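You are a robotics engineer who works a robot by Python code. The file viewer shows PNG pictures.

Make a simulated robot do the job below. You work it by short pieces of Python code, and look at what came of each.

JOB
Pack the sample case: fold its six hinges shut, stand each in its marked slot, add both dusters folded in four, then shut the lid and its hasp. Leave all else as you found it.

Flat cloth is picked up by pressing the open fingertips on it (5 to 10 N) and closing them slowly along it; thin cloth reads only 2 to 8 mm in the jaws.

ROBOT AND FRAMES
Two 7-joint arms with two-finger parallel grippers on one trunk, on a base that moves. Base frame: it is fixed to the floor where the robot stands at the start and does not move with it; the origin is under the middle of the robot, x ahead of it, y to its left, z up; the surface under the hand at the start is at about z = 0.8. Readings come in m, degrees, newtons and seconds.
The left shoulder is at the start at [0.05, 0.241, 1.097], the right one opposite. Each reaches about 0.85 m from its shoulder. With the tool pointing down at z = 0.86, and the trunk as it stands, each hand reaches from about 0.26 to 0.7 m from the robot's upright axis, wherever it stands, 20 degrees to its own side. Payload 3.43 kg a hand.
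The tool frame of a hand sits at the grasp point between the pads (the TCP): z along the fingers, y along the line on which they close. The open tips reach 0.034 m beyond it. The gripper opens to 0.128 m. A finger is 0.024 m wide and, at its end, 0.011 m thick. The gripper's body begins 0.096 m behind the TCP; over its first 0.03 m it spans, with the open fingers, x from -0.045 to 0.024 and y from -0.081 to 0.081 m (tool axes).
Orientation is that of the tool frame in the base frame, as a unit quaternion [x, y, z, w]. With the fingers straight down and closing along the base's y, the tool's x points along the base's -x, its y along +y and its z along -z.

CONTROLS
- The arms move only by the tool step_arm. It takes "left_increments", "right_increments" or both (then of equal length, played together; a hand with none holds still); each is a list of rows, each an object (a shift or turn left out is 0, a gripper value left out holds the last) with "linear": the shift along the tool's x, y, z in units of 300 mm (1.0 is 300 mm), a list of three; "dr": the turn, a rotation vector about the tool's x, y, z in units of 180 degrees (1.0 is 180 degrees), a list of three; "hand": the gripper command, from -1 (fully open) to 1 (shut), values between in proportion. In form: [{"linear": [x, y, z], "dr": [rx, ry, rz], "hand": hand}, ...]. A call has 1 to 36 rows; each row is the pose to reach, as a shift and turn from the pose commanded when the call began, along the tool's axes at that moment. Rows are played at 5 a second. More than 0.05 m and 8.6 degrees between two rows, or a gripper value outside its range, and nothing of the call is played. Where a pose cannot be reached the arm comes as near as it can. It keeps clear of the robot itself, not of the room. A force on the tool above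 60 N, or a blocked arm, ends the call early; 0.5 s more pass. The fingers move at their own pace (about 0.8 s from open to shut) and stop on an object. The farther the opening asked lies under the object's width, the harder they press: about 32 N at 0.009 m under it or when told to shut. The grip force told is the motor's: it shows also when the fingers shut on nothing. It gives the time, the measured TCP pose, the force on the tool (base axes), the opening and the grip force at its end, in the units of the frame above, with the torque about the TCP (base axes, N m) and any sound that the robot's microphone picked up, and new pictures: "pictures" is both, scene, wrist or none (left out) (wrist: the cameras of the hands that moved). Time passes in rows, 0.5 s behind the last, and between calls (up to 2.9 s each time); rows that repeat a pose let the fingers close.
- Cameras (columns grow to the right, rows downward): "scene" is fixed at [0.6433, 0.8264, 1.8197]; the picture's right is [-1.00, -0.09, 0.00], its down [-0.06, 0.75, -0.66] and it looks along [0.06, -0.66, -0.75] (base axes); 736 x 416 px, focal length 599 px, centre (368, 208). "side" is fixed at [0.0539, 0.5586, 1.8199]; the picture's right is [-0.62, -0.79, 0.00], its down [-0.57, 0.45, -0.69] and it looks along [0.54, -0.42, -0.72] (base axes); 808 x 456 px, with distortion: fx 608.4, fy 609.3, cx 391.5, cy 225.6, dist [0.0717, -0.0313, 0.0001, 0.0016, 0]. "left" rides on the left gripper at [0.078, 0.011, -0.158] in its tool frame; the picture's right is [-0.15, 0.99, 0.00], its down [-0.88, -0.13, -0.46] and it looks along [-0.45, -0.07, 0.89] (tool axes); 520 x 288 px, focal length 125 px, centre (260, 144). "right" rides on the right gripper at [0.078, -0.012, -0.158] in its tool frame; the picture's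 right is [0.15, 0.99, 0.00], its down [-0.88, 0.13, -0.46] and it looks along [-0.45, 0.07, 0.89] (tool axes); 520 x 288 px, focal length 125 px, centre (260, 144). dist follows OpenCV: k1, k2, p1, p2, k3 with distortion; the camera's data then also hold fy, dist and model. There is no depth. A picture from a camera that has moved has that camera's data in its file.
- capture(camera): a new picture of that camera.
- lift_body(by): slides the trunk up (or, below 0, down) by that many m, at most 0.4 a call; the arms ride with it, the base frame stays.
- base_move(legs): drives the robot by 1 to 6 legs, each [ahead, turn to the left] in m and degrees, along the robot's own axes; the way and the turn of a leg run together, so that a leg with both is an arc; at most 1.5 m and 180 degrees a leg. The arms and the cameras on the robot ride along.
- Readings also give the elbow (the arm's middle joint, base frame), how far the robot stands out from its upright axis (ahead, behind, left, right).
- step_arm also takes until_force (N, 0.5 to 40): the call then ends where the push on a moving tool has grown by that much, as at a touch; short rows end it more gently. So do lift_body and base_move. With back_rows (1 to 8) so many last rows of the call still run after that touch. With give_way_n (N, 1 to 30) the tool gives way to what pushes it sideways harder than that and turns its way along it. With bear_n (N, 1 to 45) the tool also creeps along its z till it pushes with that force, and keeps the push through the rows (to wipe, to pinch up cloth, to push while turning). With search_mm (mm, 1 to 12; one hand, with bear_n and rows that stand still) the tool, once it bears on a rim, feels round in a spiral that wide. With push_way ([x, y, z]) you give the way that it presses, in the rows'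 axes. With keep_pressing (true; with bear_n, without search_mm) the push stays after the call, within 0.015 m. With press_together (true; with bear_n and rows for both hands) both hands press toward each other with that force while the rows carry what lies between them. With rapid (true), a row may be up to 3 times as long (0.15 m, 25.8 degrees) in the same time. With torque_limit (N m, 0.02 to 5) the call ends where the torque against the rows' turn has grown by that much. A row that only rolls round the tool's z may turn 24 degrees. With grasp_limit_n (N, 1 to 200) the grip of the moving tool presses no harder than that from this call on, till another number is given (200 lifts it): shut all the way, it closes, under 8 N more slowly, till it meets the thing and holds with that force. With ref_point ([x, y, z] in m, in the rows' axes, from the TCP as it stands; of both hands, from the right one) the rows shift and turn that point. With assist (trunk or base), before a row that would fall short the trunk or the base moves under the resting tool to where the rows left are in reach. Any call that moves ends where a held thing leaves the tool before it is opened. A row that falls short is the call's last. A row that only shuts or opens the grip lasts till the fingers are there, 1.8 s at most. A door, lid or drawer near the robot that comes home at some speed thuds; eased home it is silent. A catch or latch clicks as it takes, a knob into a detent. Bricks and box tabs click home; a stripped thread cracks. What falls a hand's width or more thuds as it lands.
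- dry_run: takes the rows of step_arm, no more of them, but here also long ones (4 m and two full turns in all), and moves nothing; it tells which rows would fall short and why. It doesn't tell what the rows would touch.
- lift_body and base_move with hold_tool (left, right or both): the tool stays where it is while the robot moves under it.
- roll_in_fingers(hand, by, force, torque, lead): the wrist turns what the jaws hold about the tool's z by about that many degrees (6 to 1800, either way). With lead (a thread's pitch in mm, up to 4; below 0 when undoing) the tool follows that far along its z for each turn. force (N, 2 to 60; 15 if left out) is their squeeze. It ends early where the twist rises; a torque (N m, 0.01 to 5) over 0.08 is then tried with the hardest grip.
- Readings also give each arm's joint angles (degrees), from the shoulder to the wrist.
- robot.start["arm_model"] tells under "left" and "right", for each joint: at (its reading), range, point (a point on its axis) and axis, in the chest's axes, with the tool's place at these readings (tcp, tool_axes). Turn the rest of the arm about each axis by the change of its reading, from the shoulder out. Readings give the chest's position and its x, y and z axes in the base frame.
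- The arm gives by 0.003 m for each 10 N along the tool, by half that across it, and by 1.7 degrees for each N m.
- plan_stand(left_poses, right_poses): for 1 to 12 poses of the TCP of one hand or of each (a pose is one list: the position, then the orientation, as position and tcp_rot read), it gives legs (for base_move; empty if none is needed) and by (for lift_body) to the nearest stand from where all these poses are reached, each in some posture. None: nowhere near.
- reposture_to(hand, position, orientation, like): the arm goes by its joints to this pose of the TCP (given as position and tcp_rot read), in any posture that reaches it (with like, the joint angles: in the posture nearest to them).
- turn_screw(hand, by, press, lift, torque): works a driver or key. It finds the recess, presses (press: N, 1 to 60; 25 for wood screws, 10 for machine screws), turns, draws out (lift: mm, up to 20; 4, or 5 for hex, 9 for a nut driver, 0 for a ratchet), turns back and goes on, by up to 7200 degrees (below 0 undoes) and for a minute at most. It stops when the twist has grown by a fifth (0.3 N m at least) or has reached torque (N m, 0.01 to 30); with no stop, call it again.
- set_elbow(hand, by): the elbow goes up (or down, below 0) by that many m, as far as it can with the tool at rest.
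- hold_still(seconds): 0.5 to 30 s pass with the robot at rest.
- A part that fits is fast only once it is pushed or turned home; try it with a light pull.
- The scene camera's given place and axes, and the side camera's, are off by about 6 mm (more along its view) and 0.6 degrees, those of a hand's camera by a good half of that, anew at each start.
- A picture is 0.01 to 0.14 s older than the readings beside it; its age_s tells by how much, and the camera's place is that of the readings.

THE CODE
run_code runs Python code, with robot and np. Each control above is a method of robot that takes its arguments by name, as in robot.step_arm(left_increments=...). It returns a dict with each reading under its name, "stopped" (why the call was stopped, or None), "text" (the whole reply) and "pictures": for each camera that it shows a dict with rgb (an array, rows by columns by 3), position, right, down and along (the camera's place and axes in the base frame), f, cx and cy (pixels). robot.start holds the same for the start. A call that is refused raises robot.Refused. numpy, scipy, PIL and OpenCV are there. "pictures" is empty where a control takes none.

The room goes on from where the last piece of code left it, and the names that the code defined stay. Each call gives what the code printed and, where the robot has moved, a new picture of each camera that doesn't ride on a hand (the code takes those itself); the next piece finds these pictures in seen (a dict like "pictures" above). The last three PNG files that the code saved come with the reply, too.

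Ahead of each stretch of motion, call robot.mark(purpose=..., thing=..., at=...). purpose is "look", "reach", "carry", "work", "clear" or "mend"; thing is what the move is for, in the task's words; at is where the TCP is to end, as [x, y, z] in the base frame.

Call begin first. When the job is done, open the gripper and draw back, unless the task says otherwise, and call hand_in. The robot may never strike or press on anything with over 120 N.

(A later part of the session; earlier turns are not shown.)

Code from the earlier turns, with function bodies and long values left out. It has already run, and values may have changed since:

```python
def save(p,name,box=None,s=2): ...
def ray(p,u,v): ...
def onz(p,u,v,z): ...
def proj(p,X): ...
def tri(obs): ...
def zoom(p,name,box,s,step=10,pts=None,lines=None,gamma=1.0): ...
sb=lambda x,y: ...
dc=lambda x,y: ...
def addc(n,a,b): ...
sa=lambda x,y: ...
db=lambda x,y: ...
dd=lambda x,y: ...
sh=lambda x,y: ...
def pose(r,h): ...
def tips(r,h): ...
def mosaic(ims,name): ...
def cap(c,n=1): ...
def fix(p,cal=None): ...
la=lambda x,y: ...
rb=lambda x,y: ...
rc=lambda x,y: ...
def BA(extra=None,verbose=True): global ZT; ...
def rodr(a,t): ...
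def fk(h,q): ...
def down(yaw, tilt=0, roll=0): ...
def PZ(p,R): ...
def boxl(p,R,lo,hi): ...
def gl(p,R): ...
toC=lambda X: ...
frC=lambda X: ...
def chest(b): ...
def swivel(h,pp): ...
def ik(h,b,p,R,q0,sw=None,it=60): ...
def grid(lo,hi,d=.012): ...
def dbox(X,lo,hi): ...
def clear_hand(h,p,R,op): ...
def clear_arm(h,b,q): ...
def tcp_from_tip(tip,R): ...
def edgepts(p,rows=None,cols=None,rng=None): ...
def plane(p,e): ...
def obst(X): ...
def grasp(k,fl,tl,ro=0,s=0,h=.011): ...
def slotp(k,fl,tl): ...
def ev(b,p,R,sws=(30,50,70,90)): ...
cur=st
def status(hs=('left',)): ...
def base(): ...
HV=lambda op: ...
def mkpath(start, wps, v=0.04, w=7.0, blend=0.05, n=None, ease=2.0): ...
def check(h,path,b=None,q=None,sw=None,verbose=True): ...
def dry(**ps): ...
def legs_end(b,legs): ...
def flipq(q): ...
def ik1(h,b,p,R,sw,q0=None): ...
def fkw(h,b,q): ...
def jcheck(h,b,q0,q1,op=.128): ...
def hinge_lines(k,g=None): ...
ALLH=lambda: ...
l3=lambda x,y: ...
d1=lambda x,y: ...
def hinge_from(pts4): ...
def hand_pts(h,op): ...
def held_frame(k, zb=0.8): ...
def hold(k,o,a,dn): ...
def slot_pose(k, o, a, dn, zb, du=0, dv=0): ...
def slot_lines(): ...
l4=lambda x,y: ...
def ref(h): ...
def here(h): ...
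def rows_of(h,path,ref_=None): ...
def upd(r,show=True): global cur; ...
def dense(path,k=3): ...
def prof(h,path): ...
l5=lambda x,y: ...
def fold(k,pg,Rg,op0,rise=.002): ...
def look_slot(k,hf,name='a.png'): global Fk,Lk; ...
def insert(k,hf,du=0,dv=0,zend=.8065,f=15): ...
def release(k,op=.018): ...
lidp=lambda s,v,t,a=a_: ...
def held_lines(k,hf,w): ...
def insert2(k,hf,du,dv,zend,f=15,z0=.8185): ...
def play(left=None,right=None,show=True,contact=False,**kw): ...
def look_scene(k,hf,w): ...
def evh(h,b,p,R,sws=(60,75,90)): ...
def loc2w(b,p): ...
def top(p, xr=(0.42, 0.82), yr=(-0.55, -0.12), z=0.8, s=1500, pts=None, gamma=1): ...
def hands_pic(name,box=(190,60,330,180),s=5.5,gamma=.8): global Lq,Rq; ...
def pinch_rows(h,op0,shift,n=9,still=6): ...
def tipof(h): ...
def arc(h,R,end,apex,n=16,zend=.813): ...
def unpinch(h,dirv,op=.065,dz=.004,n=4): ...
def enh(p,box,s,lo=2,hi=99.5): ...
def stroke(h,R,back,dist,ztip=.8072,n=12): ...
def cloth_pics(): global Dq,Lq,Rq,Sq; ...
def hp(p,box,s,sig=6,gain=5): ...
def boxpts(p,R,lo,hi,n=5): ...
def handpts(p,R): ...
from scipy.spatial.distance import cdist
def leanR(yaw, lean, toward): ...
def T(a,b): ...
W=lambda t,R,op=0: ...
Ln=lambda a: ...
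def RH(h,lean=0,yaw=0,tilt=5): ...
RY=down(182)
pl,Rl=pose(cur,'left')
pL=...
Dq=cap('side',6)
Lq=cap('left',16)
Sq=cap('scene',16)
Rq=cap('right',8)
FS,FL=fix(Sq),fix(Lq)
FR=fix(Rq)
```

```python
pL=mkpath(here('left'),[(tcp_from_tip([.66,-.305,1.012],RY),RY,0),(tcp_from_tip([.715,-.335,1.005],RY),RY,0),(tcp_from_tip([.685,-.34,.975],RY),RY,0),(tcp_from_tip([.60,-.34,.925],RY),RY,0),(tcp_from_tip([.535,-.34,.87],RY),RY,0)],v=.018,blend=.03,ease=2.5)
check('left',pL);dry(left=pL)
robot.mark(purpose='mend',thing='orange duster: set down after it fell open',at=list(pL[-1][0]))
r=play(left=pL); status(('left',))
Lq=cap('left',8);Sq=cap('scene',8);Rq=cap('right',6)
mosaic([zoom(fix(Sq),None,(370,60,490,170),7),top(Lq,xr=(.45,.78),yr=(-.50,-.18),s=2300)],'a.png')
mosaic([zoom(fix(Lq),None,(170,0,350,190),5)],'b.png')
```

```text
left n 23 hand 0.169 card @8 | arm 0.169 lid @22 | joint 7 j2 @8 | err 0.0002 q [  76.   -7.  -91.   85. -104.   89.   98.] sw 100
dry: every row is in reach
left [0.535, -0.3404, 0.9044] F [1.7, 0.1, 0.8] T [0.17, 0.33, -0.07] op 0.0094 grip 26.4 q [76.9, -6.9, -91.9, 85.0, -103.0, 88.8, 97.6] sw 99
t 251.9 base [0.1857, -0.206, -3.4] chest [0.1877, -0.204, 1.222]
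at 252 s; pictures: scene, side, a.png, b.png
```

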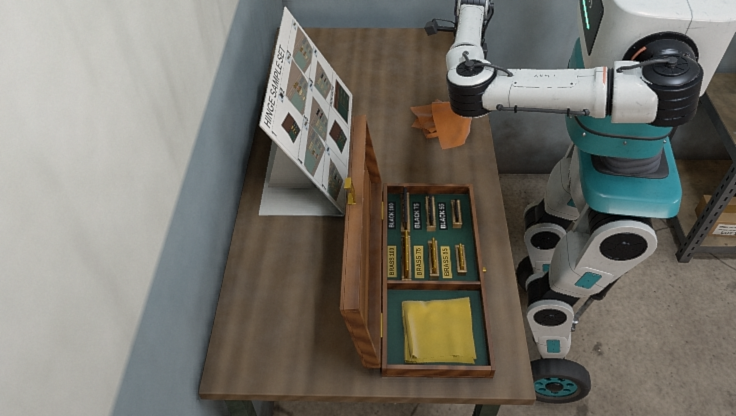

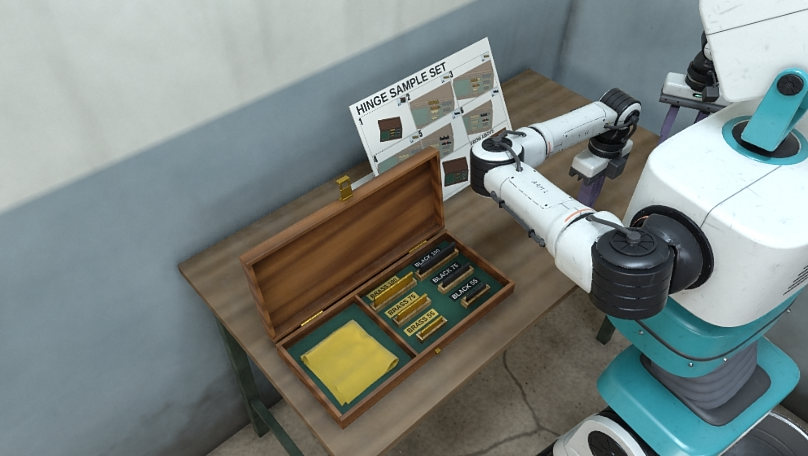

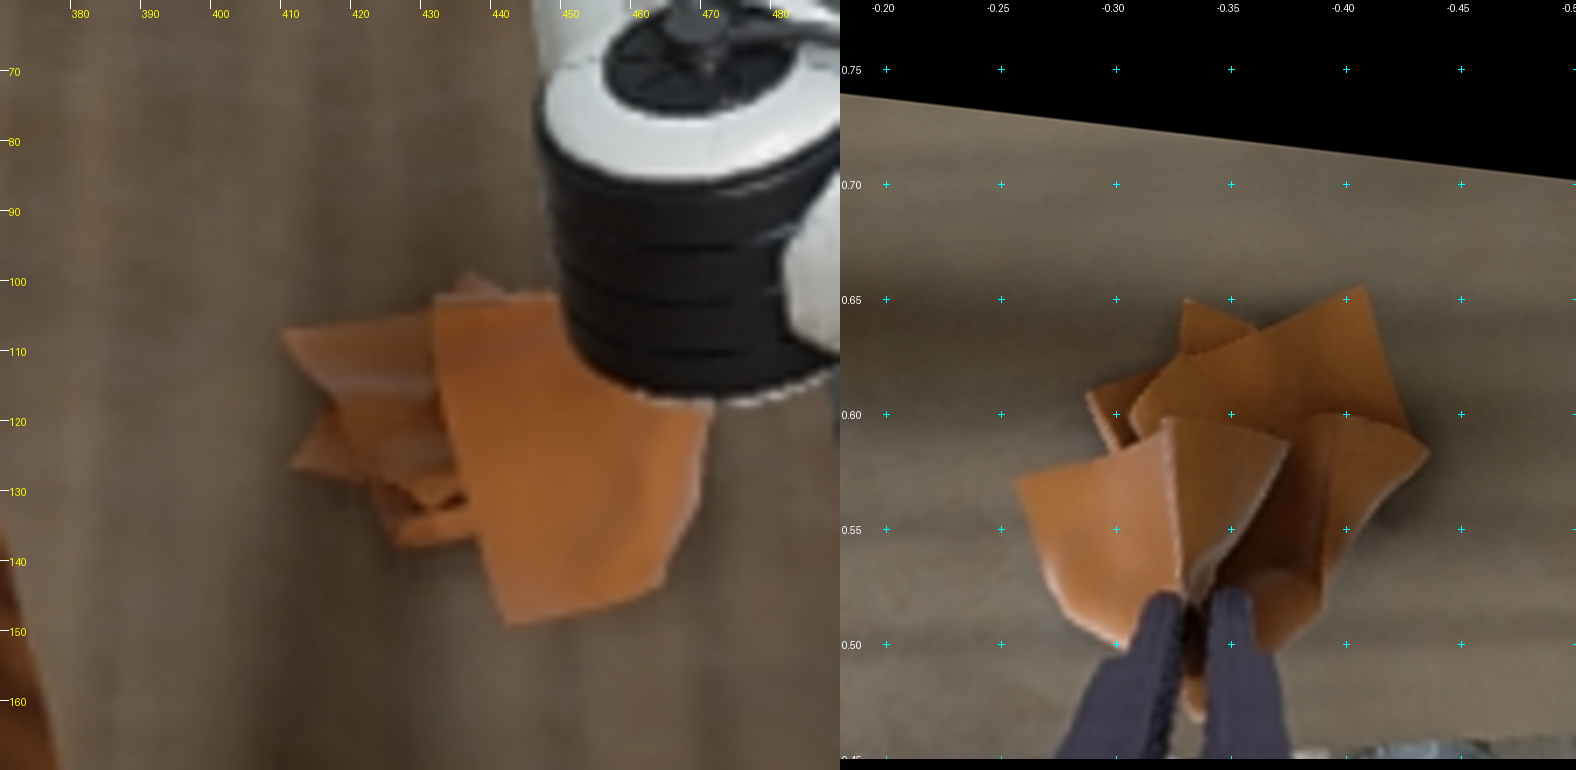

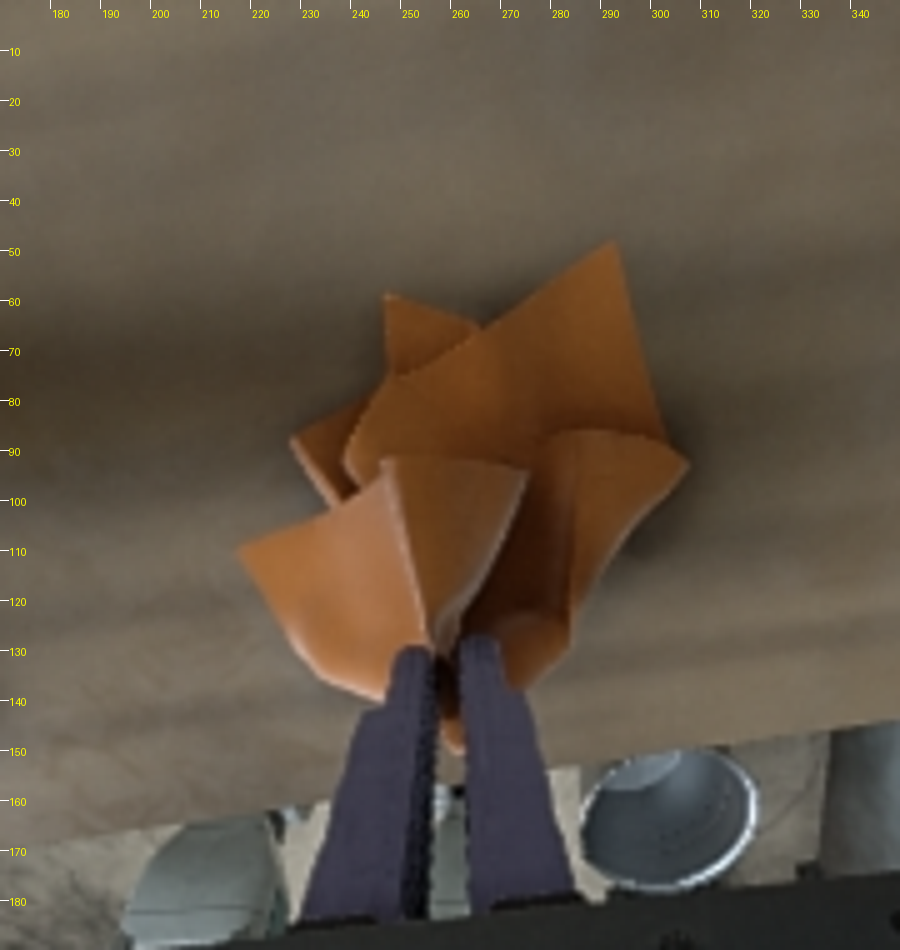

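```python
p,R=ref('left'); RA=down(152)
pL=[(p,R,.035)]*3+mkpath((p,R,.035),[(p+[0,0,.045],R,.035),(tcp_from_tip([.562,-.27,.905],RA),RA,.032),(tcp_from_tip([.562,-.27,.865],RA),RA,.032)],n=10,blend=.025,ease=2)
RC_=down(-125,5)
pR=mkpath(here('right'),[(tcp_from_tip([.575,-.51,.865],RC_),RC_,.032)],n=len(pL),ease=2)
check('left',pL);check('right',pR);dry(left=pL,right=pR)
d=[round(cdist(handpts(a[0],a[1]),handpts(b[0],b[1])).min(),3) for a,b in zip(pL,pR)];print(min(d))
if min(d)>.025:
    robot.mark(purpose='mend',thing='orange duster: reach for two corners',at=list(pL[-1][0]))
    r=play(left=pL,right=pR); status(('left','right'))
    Lq=cap('left',10);Sq=cap('scene',8);Rq=cap('right',10)
    mosaic([top(Lq,xr=(.45,.70),yr=(-.48,-.21),s=2900),top(Rq,xr=(.45,.70),yr=(-.48,-.21),s=2900)],'a.png')
    mosaic([zoom(fix(Lq),None,(210,30,370,190),4.9,gamma=.8),zoom(fix(Rq),None,(130,10,290,170),4.9,gamma=.8)],'b.png')
    mosaic([zoom(fix(Sq),None,(390,80,490,170),8,gamma=.8)],'c.png')
```

```text
left n 13 hand 0.135 case @12 | arm 0.156 hasp @12 | joint 16 j2 @0 | err 0.0002 q [  78.    6.  -93.   95. -102.   87.   64.] sw 96
right n 13 hand 0.225 card @12 | arm 0.343 card @12 | joint 23 j4 @0 | err 0.0002 q [  78.   66.  -93.  116. -100.   75.   -8.] sw 86
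dry: every row is in reach
0.059
left [0.5618, -0.2702, 0.8986] F [1.2, -2.0, -0.3] T [0.36, 0.21, 0.16] op 0.0324 grip 0.1 q [76.8, 6.2, -92.2, 94.7, -103.6, 87.6, 64.5] sw 97
right [0.5731, -0.5118, 0.8994] F [-0.6, -0.3, -0.6] T [-0.08, -0.03, -0.08] op 0.0339 grip 0.1 q [75.4, 66.2, -90.0, 115.5, -100.3, 75.5, -8.0] sw 87
t 255.3 base [0.1857, -0.206, -3.4] chest [0.1877, -0.2039, 1.2238]
at 255 s; pictures: scene, side, a.png, b.png, c.png
```

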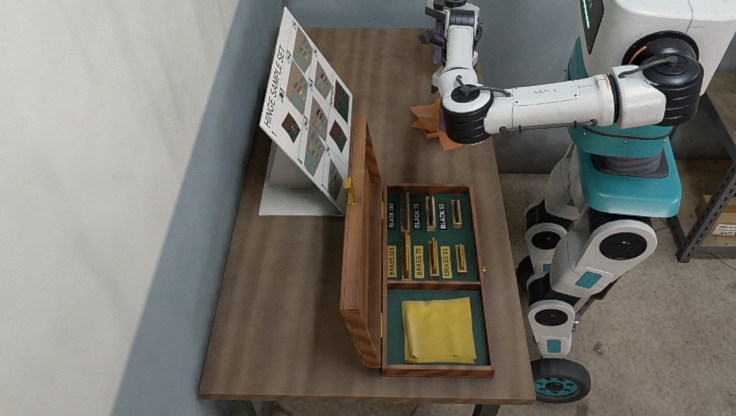

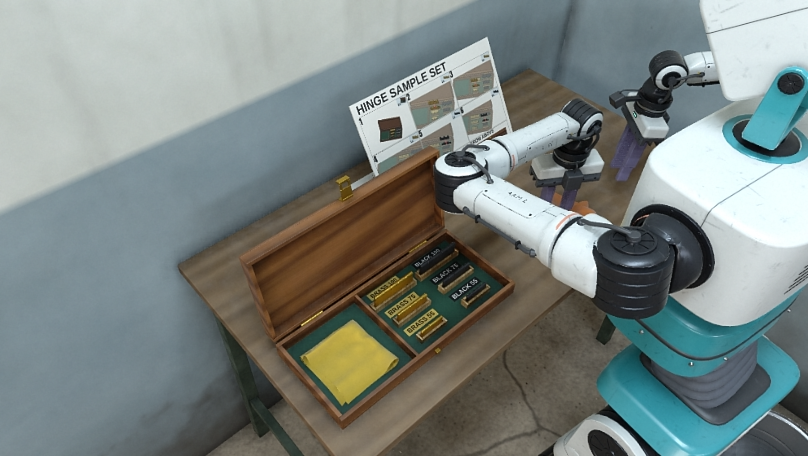

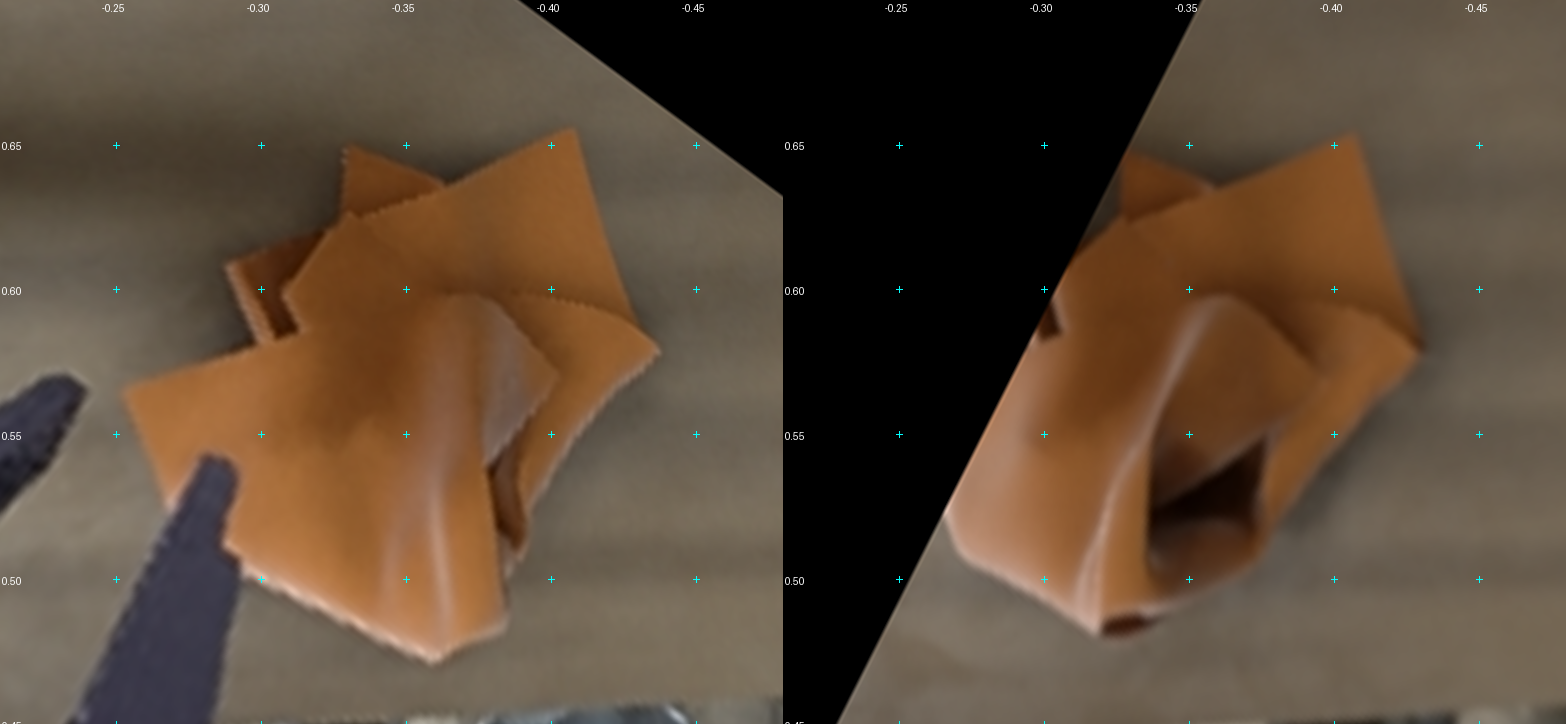

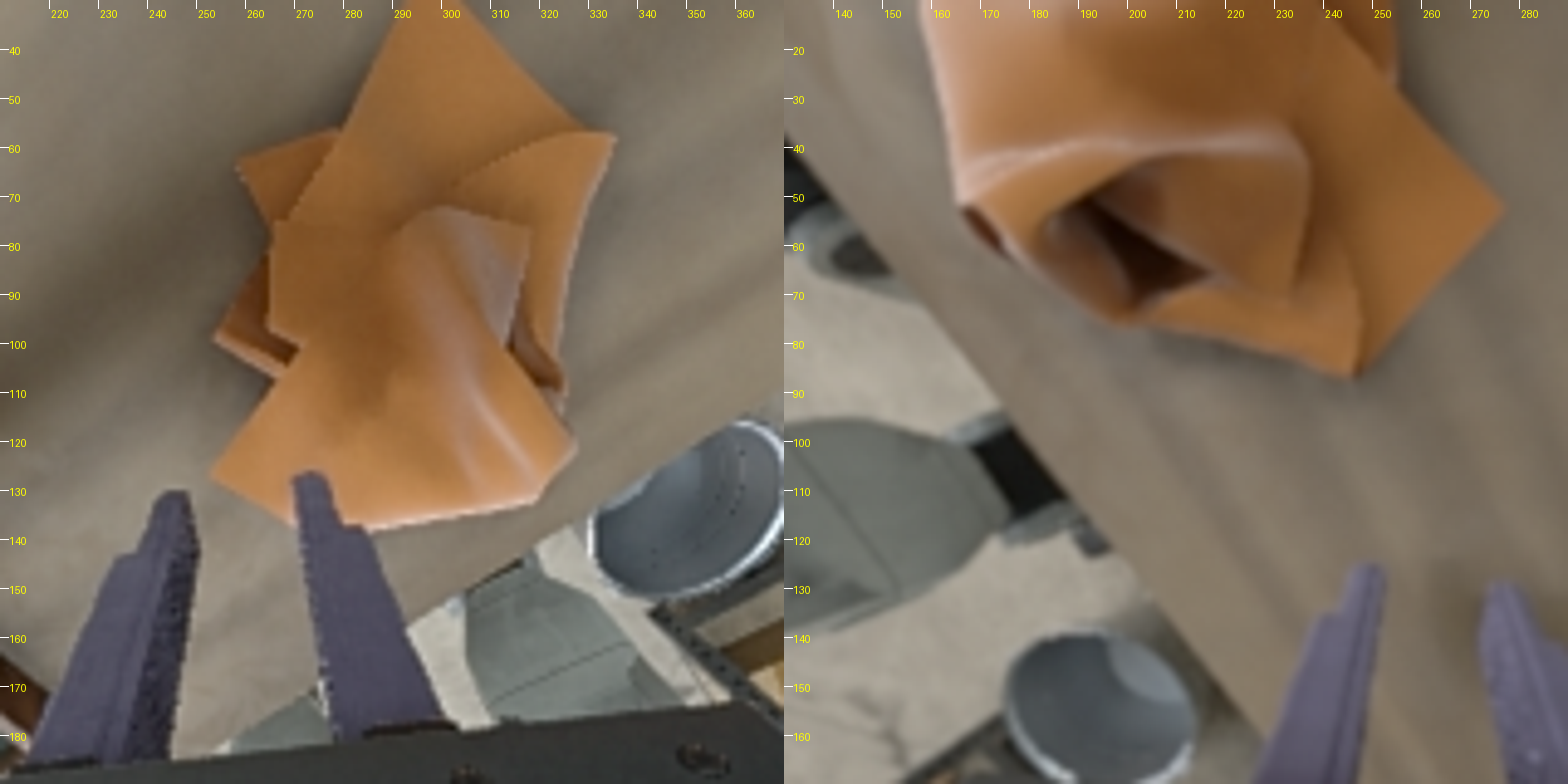

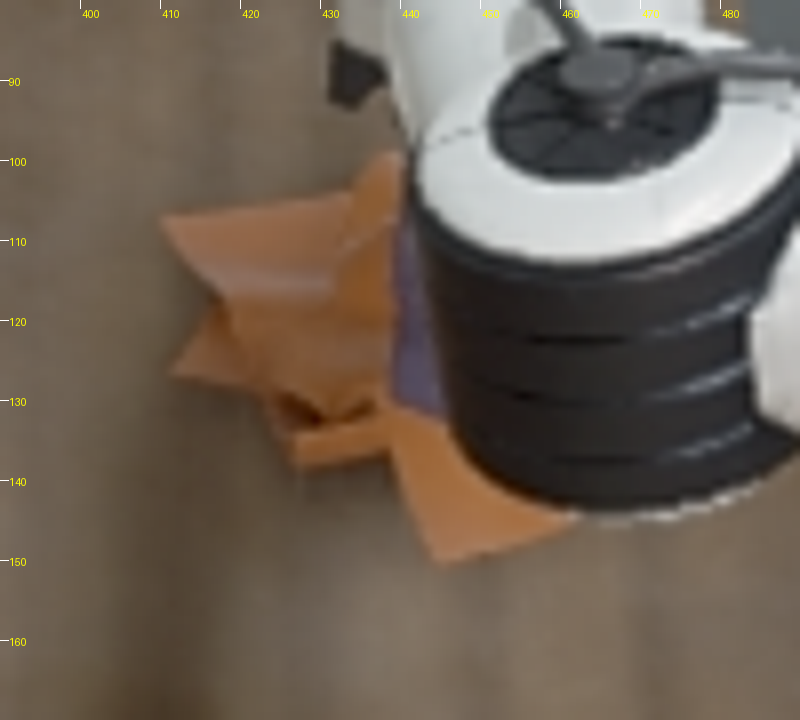

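```python
RA=down(153); tA=np.array([.558,-.2712,.8055])
pL=mkpath(here('left'),[(tcp_from_tip(tA,RA),RA,.032)],n=6,ease=2)
robot.mark(purpose='mend',thing='orange duster: pinch a corner',at=list(pL[-1][0]))
r=play(left=pL,contact=True)
r=play(left=pinch_rows('left',.032,[0,0,0],n=6,still=4),bear_n=7,contact=True); status(('left',))
Lq=cap('left',10);Rq=cap('right',6)
mosaic([zoom(fix(Lq),None,(210,30,370,190),6,gamma=.8)],'b.png')
```

```text
left [0.5585, -0.2716, 0.8353] F [0.0, -2.3, 5.4] T [0.17, 0.15, 0.13] op 0.002 grip 32.4 q [71.0, 5.1, -97.0, 90.2, -109.3, 82.0, 64.0] sw 97
t 260.8 base [0.1857, -0.206, -3.4] chest [0.1874, -0.2039, 1.2238]
at 261 s; pictures: scene, side, b.png
```

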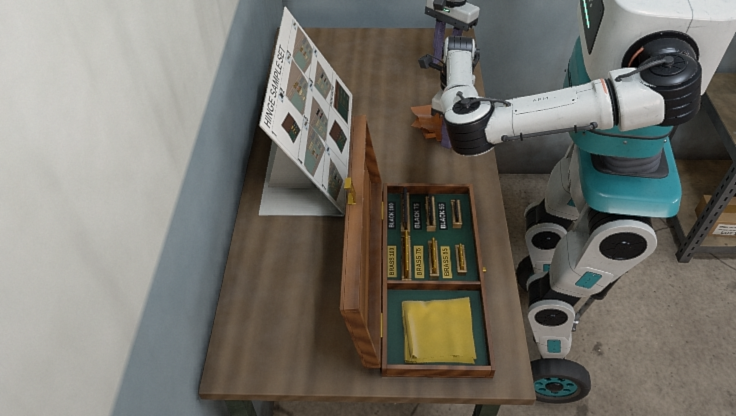

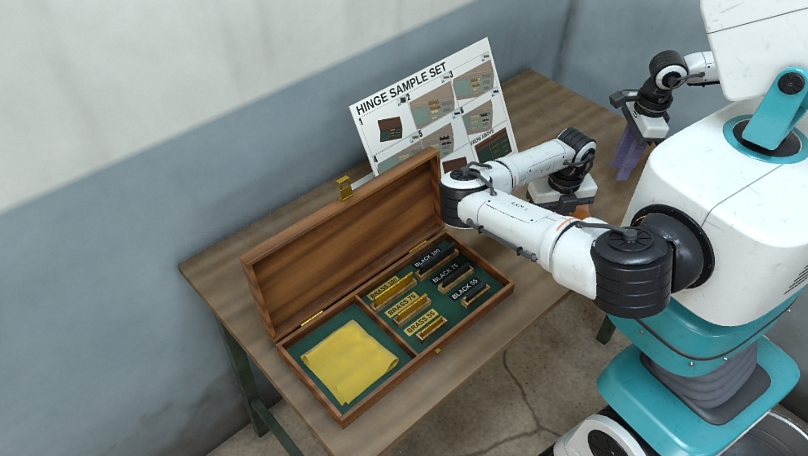

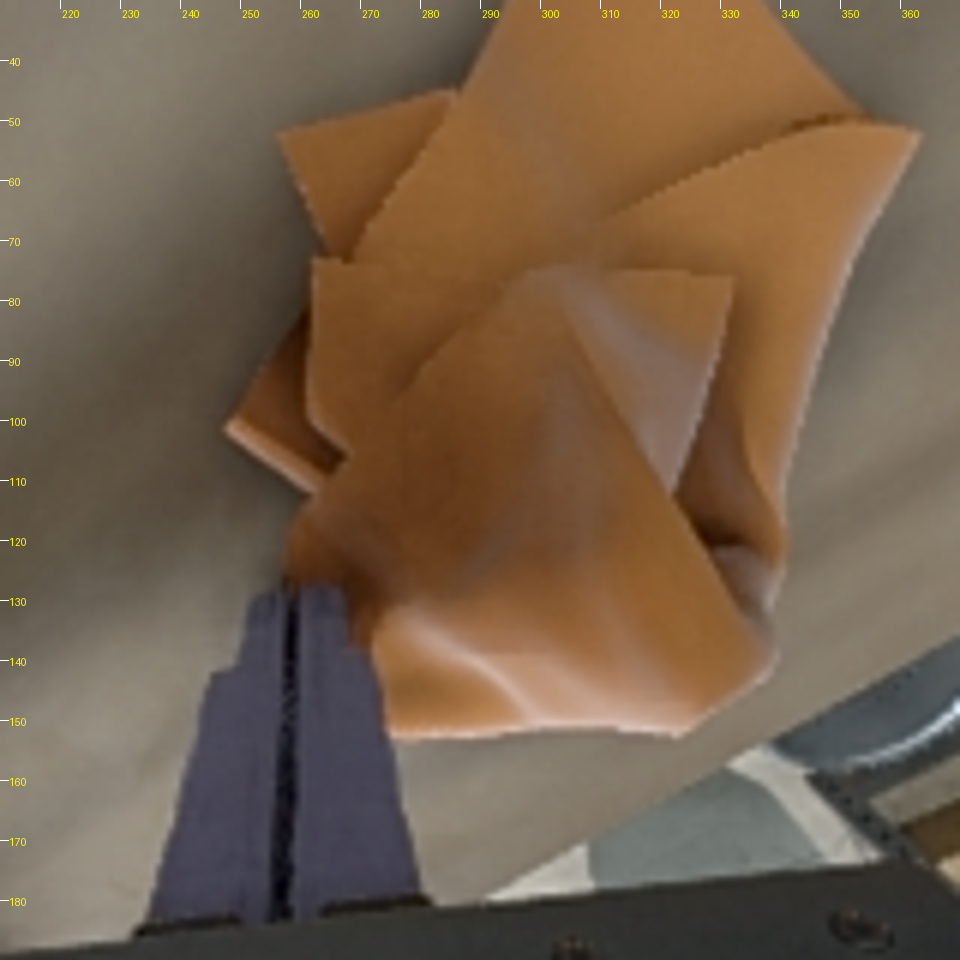

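```python
pl,Rl=pose(cur,'left'); RLh=RH('left',tilt=40); RRh=RH('right',tilt=45)
pL=mkpath((pl,Rl,0),[(tcp_from_tip([.565,-.275,.87],down(145,3)),down(145,3),0),(tcp_from_tip([.59,-.30,1.0],down(110,25)),down(110,25),0),(tcp_from_tip([.60,-.31,1.115],RLh),RLh,0)],v=.025,blend=.05,ease=3)
pR=mkpath(here('right'),[(tcp_from_tip([.60,-.47,.89],RRh),RRh,.05)],n=len(pL),ease=3)
check('left',pL);check('right',pR);dry(left=pL,right=pR)
d=[round(cdist(handpts(a[0],a[1]),handpts(b[0],b[1])).min(),3) for a,b in zip(pL,pR)];print(min(d))
if min(d)>.025:
    robot.mark(purpose='mend',thing='orange duster: hang it out by a corner',at=list(pL[-1][0]))
    r=play(left=pL,right=pR); status(('left','right'))
    Lq=cap('left',10);Sq=cap('scene',10);Rq=cap('right',10);Dq=cap('side',8)
    mosaic([zoom(fix(Sq),None,(380,30,490,170),6.5,gamma=.8),zoom(fix(Dq),None,(500,90,630,250),5.7,gamma=.8)],'a.png')
    mosaic([zoom(fix(Lq),None,(190,60,330,200),5.5,gamma=.8),zoom(fix(Rq),None,(190,0,330,160),5.5,gamma=.8)],'b.png')
```

```text
left n 17 hand 0.138 case @0 | arm 0.153 lid @0 | joint 28 j2 @0 | err 0.0001 q [ 86.  26. -67. 106. -83.  72.  -7.] sw 106
right n 17 hand 0.191 card @16 | arm 0.343 card @0 | joint 29 j4 @0 | err 0.0000 q [ 63.  69. -81.  91. -53.  65. -88.] sw 85
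dry: every row is in reach
0.09
left off target by [ 0.0007  0.0011 -0.0021] 0.4
left [0.6007, -0.287, 1.1389] F [2.8, -2.2, 0.2] T [0.23, 0.38, -0.42] op 0.002 grip 32.0 q [85.1, 26.5, -66.3, 105.9, -82.8, 71.9, -7.6] sw 107
right [0.6001, -0.4938, 0.9143] F [-0.8, -2.3, -1.4] T [0.41, -0.03, -0.16] op 0.0499 grip 0.1 q [65.1, 69.4, -83.8, 91.2, -51.5, 64.3, -88.7] sw 84
t 264.6 base [0.1856, -0.206, -3.4] chest [0.1876, -0.2039, 1.2233]
at 268 s; pictures: scene, side, a.png, b.png
```

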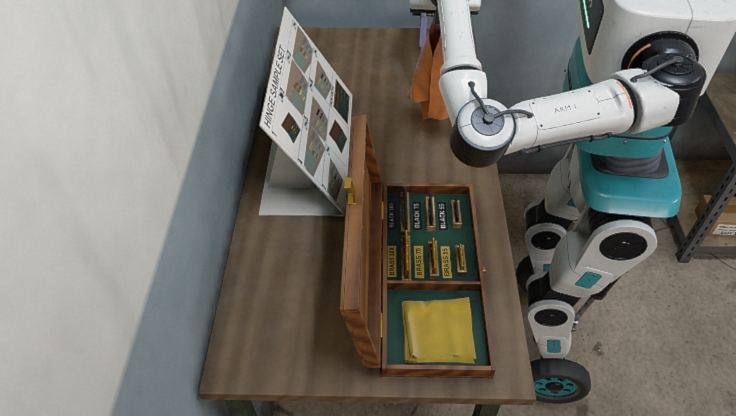

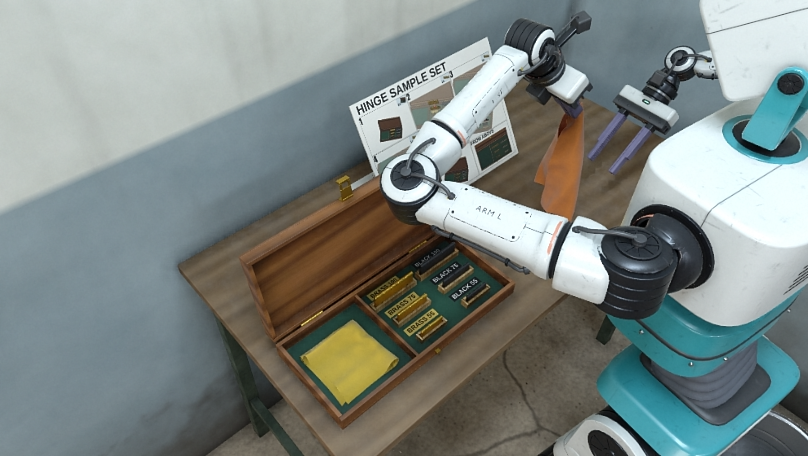

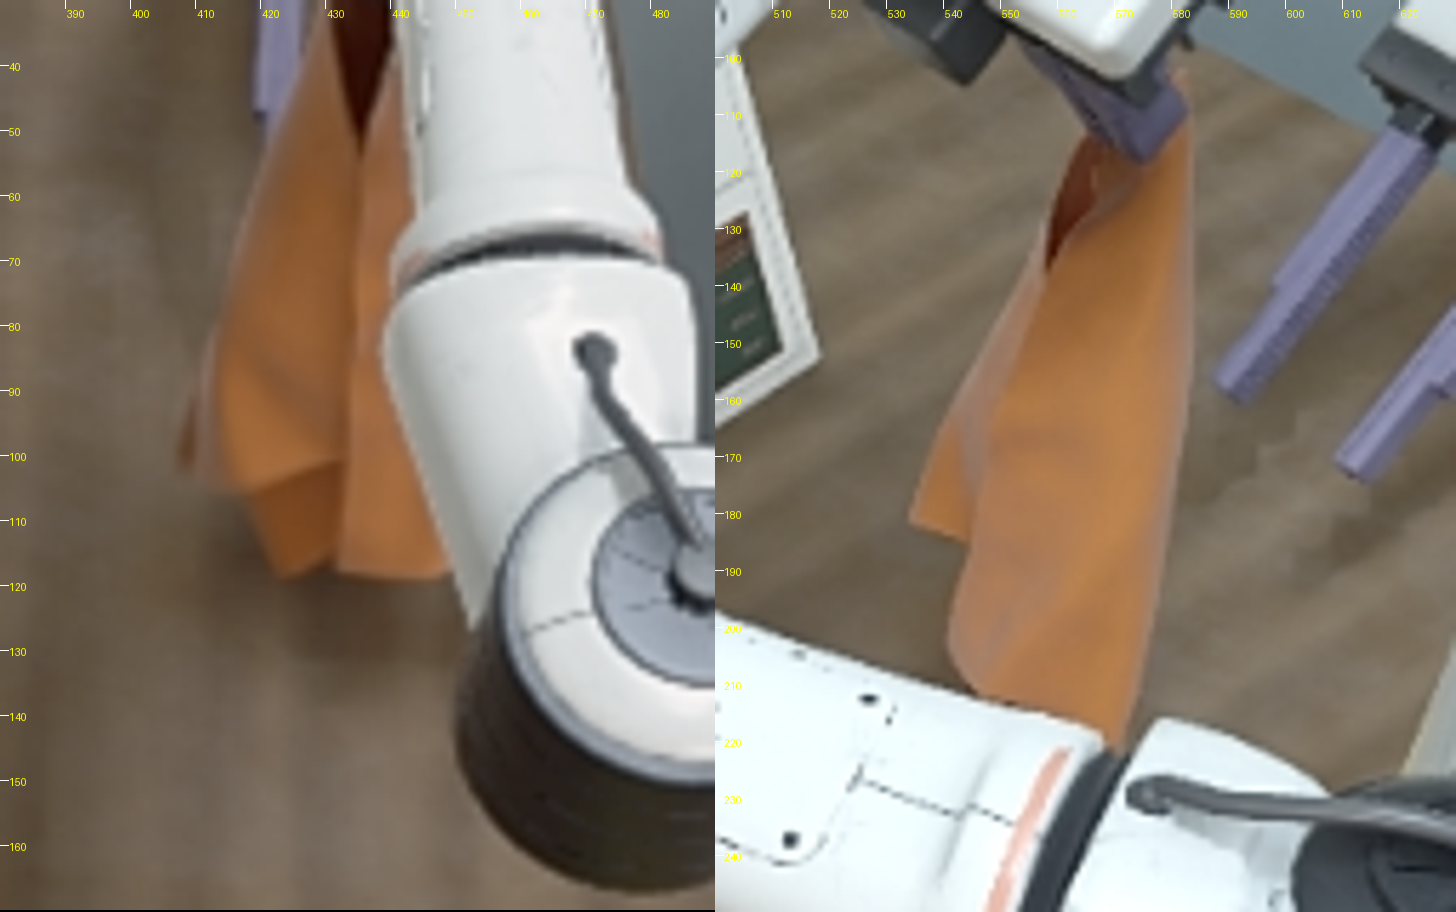

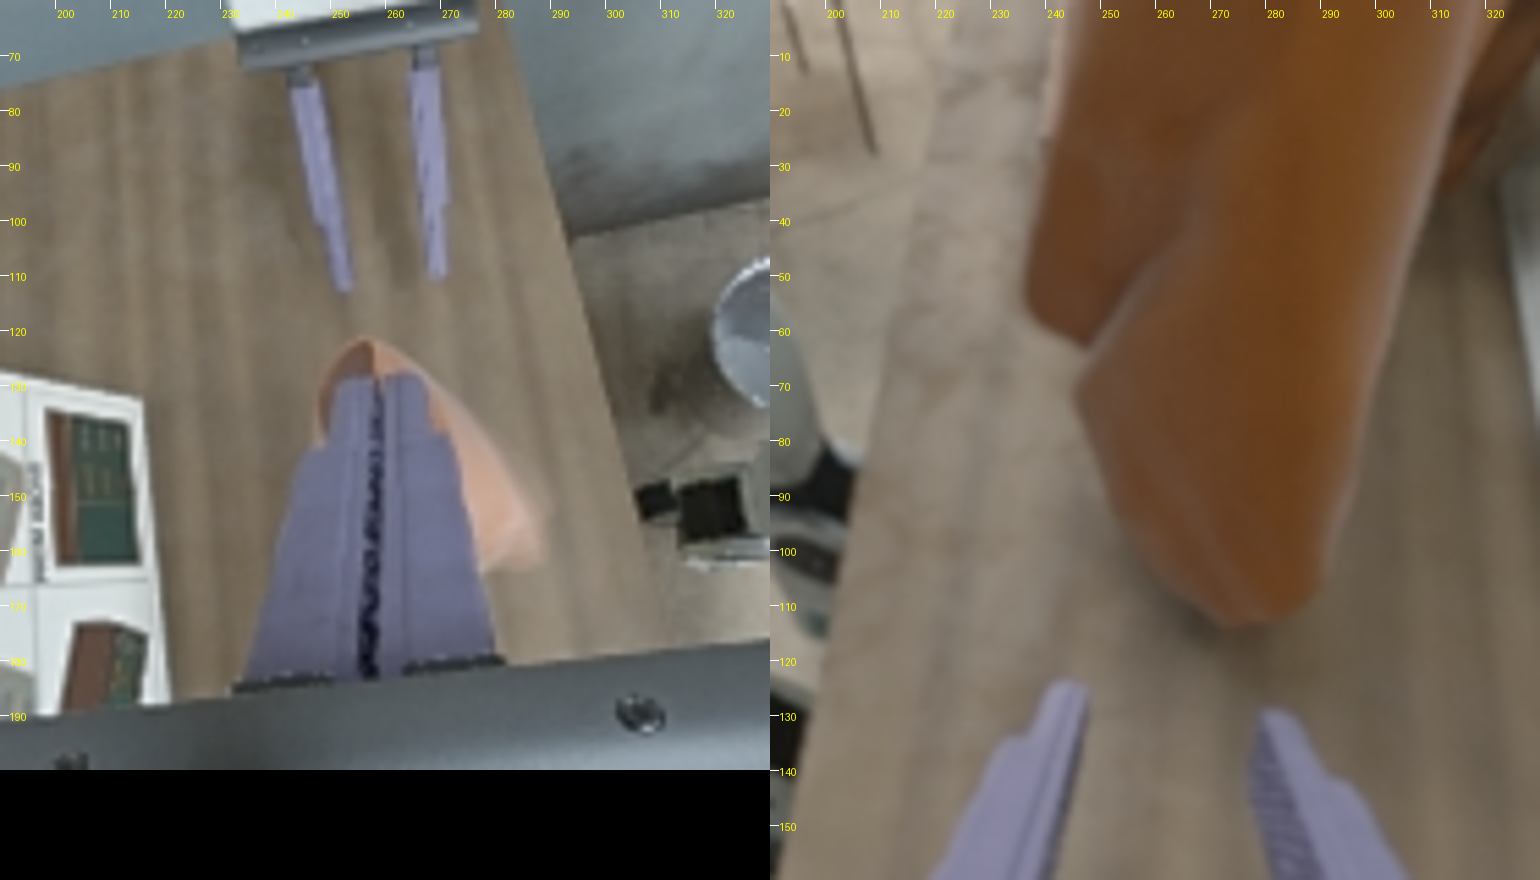

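```python
FS,FL,FD,FR=fix(Sq),fix(Lq),fix(Dq),fix(Rq)
for nm,o in [('C',[(FS,407,102),(FD,534,181.5)]),('C3',[(FS,407,102),(FD,534,181.5),(FR,313,35.5)]),('slit',[(FS,435.3,53),(FD,558,137)]),('D',[(FS,431.5,118),(FD,541,203)])]:
    X,e=tri(o); print(nm,X.round(3),e)
for z in(.80,.82,.85): print(z,onz(FS,423,119,z).round(3),onz(FR,275,113,z).round(3),onz(FR,246,72,z).round(3))
print(tipof('left'))
mosaic([zoom(FS,None,(395,0,465,130),7,gamma=.75),zoom(FD,None,(520,95,590,225),7,gamma=.8),zoom(FR,None,(290,0,360,60),7,gamma=.7)],'a.png')
```

```text
C [ 0.663 -0.323  0.881] [array([0.3, 1.3]), array([ 0.5, -1.3])]
C3 [ 0.657 -0.284  0.922] [array([ 2.8, -1.5]), array([-6.9, -6.3]), array([-8.8,  5.8])]
slit [ 0.608 -0.287  1.054] [array([-0.1, -0.5]), array([-0.2,  0.6])]
D [ 0.604 -0.28   0.878] [array([-0.2, -0.9]), array([-0.4,  1. ])]
0.8 [ 0.621 -0.363  0.8  ] [ 0.632 -0.369  0.8  ] [ 0.541 -0.248  0.8  ]
0.82 [ 0.621 -0.34   0.82 ] [ 0.629 -0.382  0.82 ] [ 0.544 -0.27   0.82 ]
0.85 [ 0.622 -0.304  0.85 ] [ 0.623 -0.402  0.85 ] [ 0.548 -0.303  0.85 ]
[ 0.60058109 -0.30899337  1.11297169]
at 268 s; pictures: a.png
```

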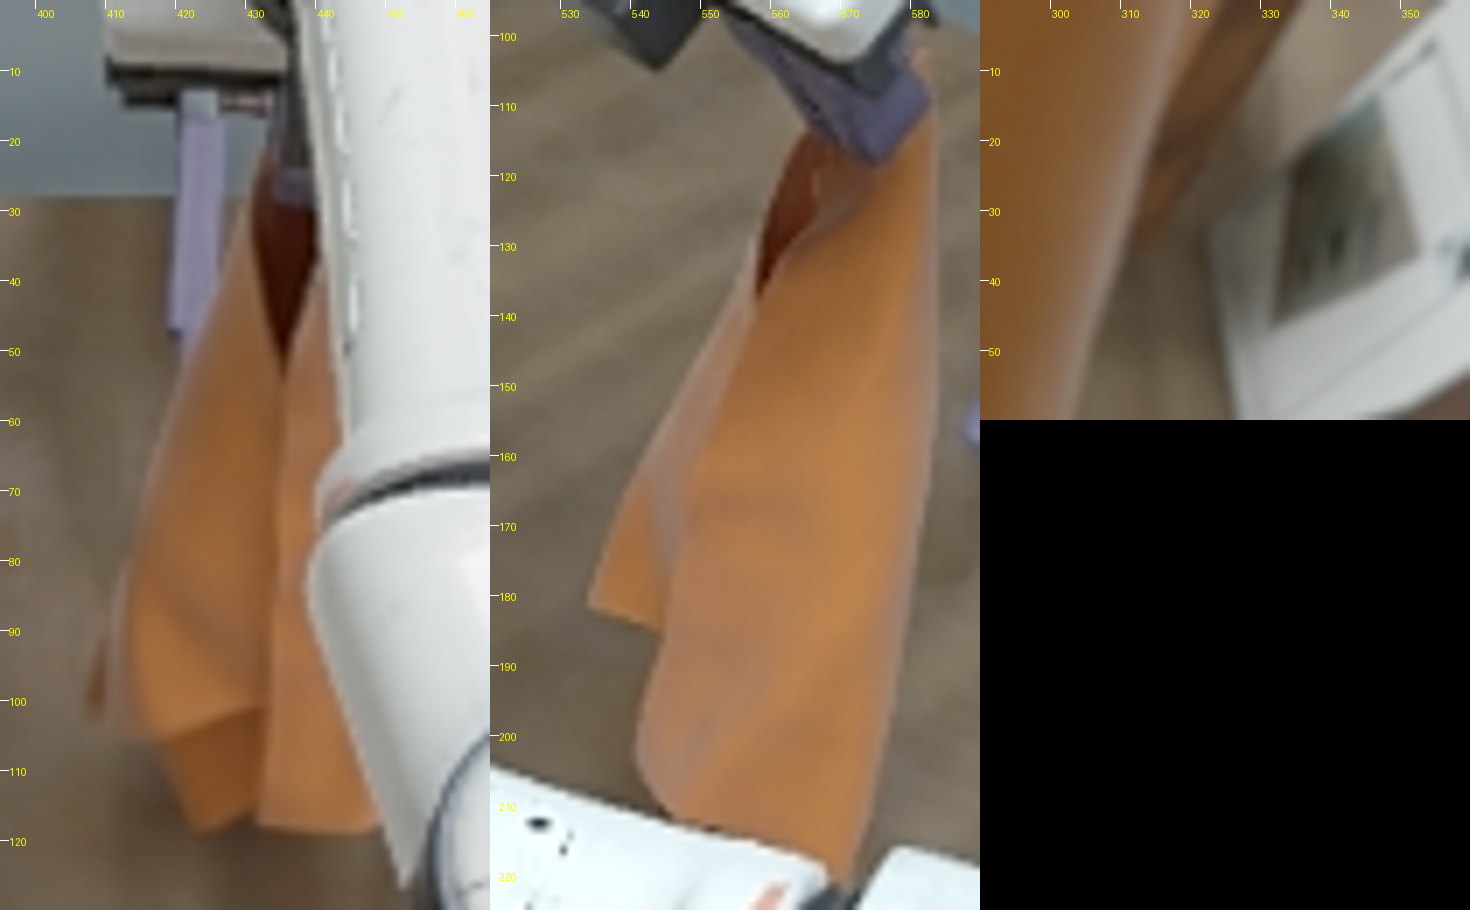

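```python
TH=125.; dd=np.array([np.cos(np.radians(TH)),np.sin(np.radians(TH)),0])
Lr=lambda a:leanR(TH-90,a,TH)
cen=np.array([.615,-.355,0]); Et=cen-dd*.184
tS=Et-dd*.045+[0,0,1.165]
pL=mkpath(here('left'),[(tcp_from_tip([.63,-.37,1.165],leanR(70,42,100)),leanR(70,42,100),0),(tcp_from_tip(tS,Lr(45)),Lr(45),0)],v=.018,w=5,blend=.05,ease=3)
Wd=lambda s,z,a:(tcp_from_tip(Et+dd*s+[0,0,z],Lr(a)),Lr(a),0)
pD=mkpath(pL[-1],[Wd(-.01,1.135,44),Wd(.06,1.095,42),Wd(.17,1.0,36),Wd(.27,.895,30),Wd(.345,.814,25)],v=.02,blend=.04)
q=check('left',pL);check('left',pD,q=q)
RRp=down(-100,30)
pR=mkpath(here('right'),[(tcp_from_tip([.55,-.68,.93],RRp),RRp,.043)],n=len(pL)-3,ease=2); pR+=[pR[-1]]*3
check('right',pR);dry(left=pL,right=pR)
print(tS,min(cdist(handpts(a[0],a[1]),handpts(b[0],b[1])).min() for a,b in zip(pL,pR)))
```

```text
left n 20 hand 0.214 lid @0 | arm 0.173 hasp @0 | joint -0 j2 @19 | err 0.0001 q [ 102.  -23.  -76.   41. -101.   60.  -74.] sw 95
left n 28 hand 0.074 case @27 | arm 0.153 hasp @22 | joint 1 j2 @0 | err 0.0001 q [  73.   29. -110.  127. -142.   63.  -31.] sw 90
right n 20 hand 0.193 card @0 | arm 0.350 card @0 | joint 35 j6 @16 | err 0.0002 q [ 71.  88. -81.  84. -59.  80. -92.] sw 83
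dry: left hand would fall short: row 18, 19, 20 (row 18: the arm would meet the robot's body; short by 0.012 m and 3.0 degrees; no clear posture reaches the last pose from here; it does with the base 0.1 m ahead and 0.0 to the left; it does with the tool turned by [-12.0, -9.0, 0.0] degrees about the base axes; with assist the robot looks for a place from which the rows are in reach)
[ 0.746349   -0.54258582  1.165     ] 0.2079288393602801
at 268 s; pictures: scene, side
```

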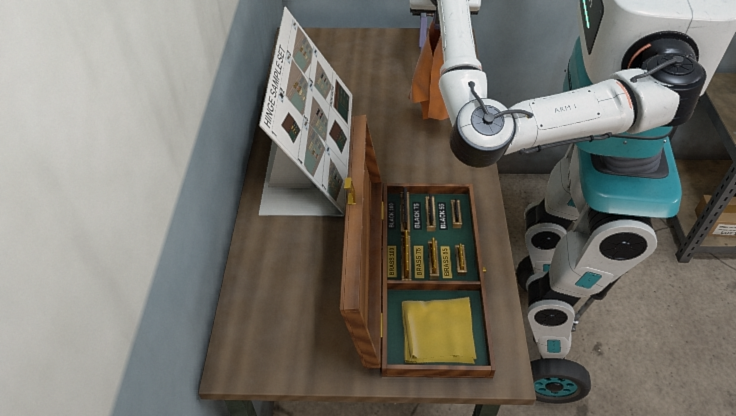

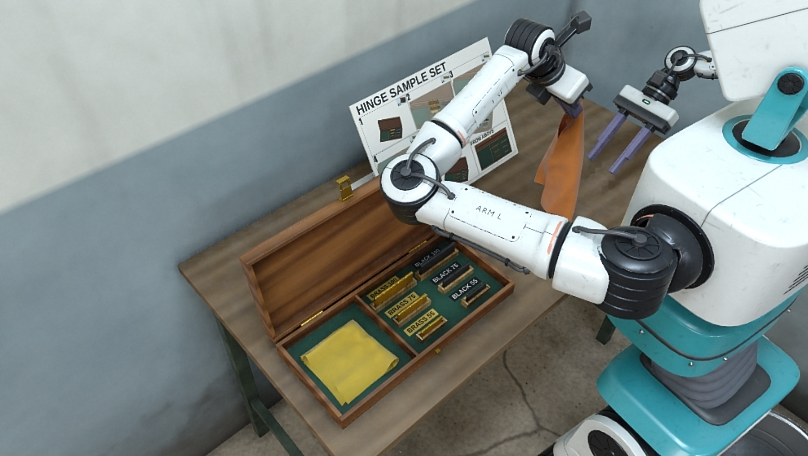

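```python
TH=120.; dd=np.array([np.cos(np.radians(TH)),np.sin(np.radians(TH)),0])
Lr=lambda a:leanR(TH-90,a,TH)
Et=np.array([.695,-.485,0]); tS=Et-dd*.035+[0,0,1.16]
pL=mkpath(here('left'),[(tcp_from_tip([.625,-.37,1.162],leanR(68,45,100)),leanR(68,45,100),0),(tcp_from_tip(tS,Lr(50)),Lr(50),0)],v=.018,w=5,blend=.05,ease=3)
Wd=lambda s,z,a:(tcp_from_tip(Et+dd*s+[0,0,z],Lr(a)),Lr(a),0)
pD=mkpath(pL[-1],[Wd(-.005,1.135,49),Wd(.06,1.095,46),Wd(.17,1.0,38),Wd(.27,.895,30),Wd(.345,.814,25)],v=.02,blend=.04)
q=check('left',pL);check('left',pD,q=q)
pR=mkpath(here('right'),[(tcp_from_tip([.55,-.66,.93],RRp),RRp,.043)],n=len(pL)-3,ease=2); pR+=[pR[-1]]*3
dry(left=pL,right=pR)
```

```text
left n 18 hand 0.214 lid @0 | arm 0.173 hasp @0 | joint 14 j2 @17 | err 0.0001 q [  97.   -9.  -78.   69. -107.   57.  -64.] sw 96
left n 28 hand 0.040 case @27 | arm 0.162 hasp @17 | joint 14 j4 @27 | err 0.0000 q [  70.   40. -108.  130. -140.   59.  -44.] sw 91
dry: every row is in reach
at 268 s; pictures: scene, side
```

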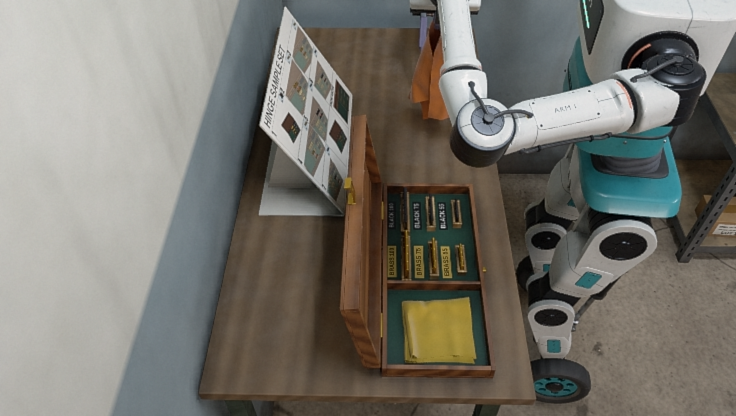

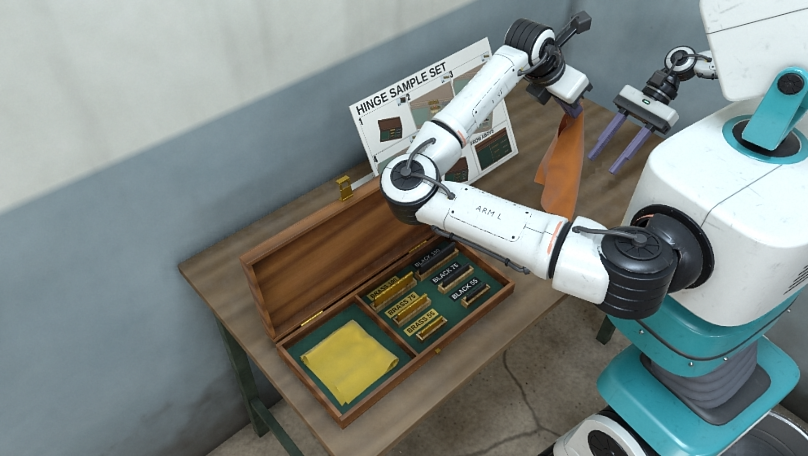

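```python
RRp=down(-120,45)
pR=mkpath(here('right'),[(tcp_from_tip([.62,-.665,.91],RRp),RRp,.05)],n=len(pL)-4,ease=2); pR+=[pR[-1]]*4
check('right',pR);dry(left=pL,right=pR)
robot.mark(purpose='mend',thing='orange duster: spread it out again',at=list(pL[-1][0]))
r=play(left=pL,right=pR); status(('left','right'))
Lq=cap('left',10);Sq=cap('scene',10);Rq=cap('right',10);Dq=cap('side',8)
mosaic([zoom(fix(Sq),None,(340,0,450,120),7,gamma=.8),zoom(fix(Dq),None,(510,40,640,200),5.5,gamma=.8)],'a.png')
mosaic([zoom(fix(Lq),None,(190,60,330,200),5.5,gamma=.8),zoom(fix(Rq),None,(190,0,330,160),5.5,gamma=.8)],'b.png')
```

```text
right n 18 hand 0.192 card @0 | arm 0.351 card @0 | joint 50 j6 @0 | err 0.0001 q [ 62.  84. -82.  77. -39.  63. -92.] sw 76
dry: every row is in reach
left [0.699, -0.4932, 1.1812] F [2.7, -0.4, 1.6] T [-0.07, 0.52, -0.48] op 0.002 grip 31.7 q [97.1, -8.6, -77.9, 69.1, -107.7, 56.6, -63.8] sw 95
right [0.6067, -0.6857, 0.9342] F [0.9, -0.1, -0.4] T [0.01, 0.32, 0.19] op 0.0499 grip 0.2 q [59.4, 84.5, -79.0, 77.5, -39.8, 62.8, -91.2] sw 76
t 272.0 base [0.1857, -0.206, -3.4] chest [0.1877, -0.2039, 1.2233]
at 275 s; pictures: scene, side, a.png, b.png
```

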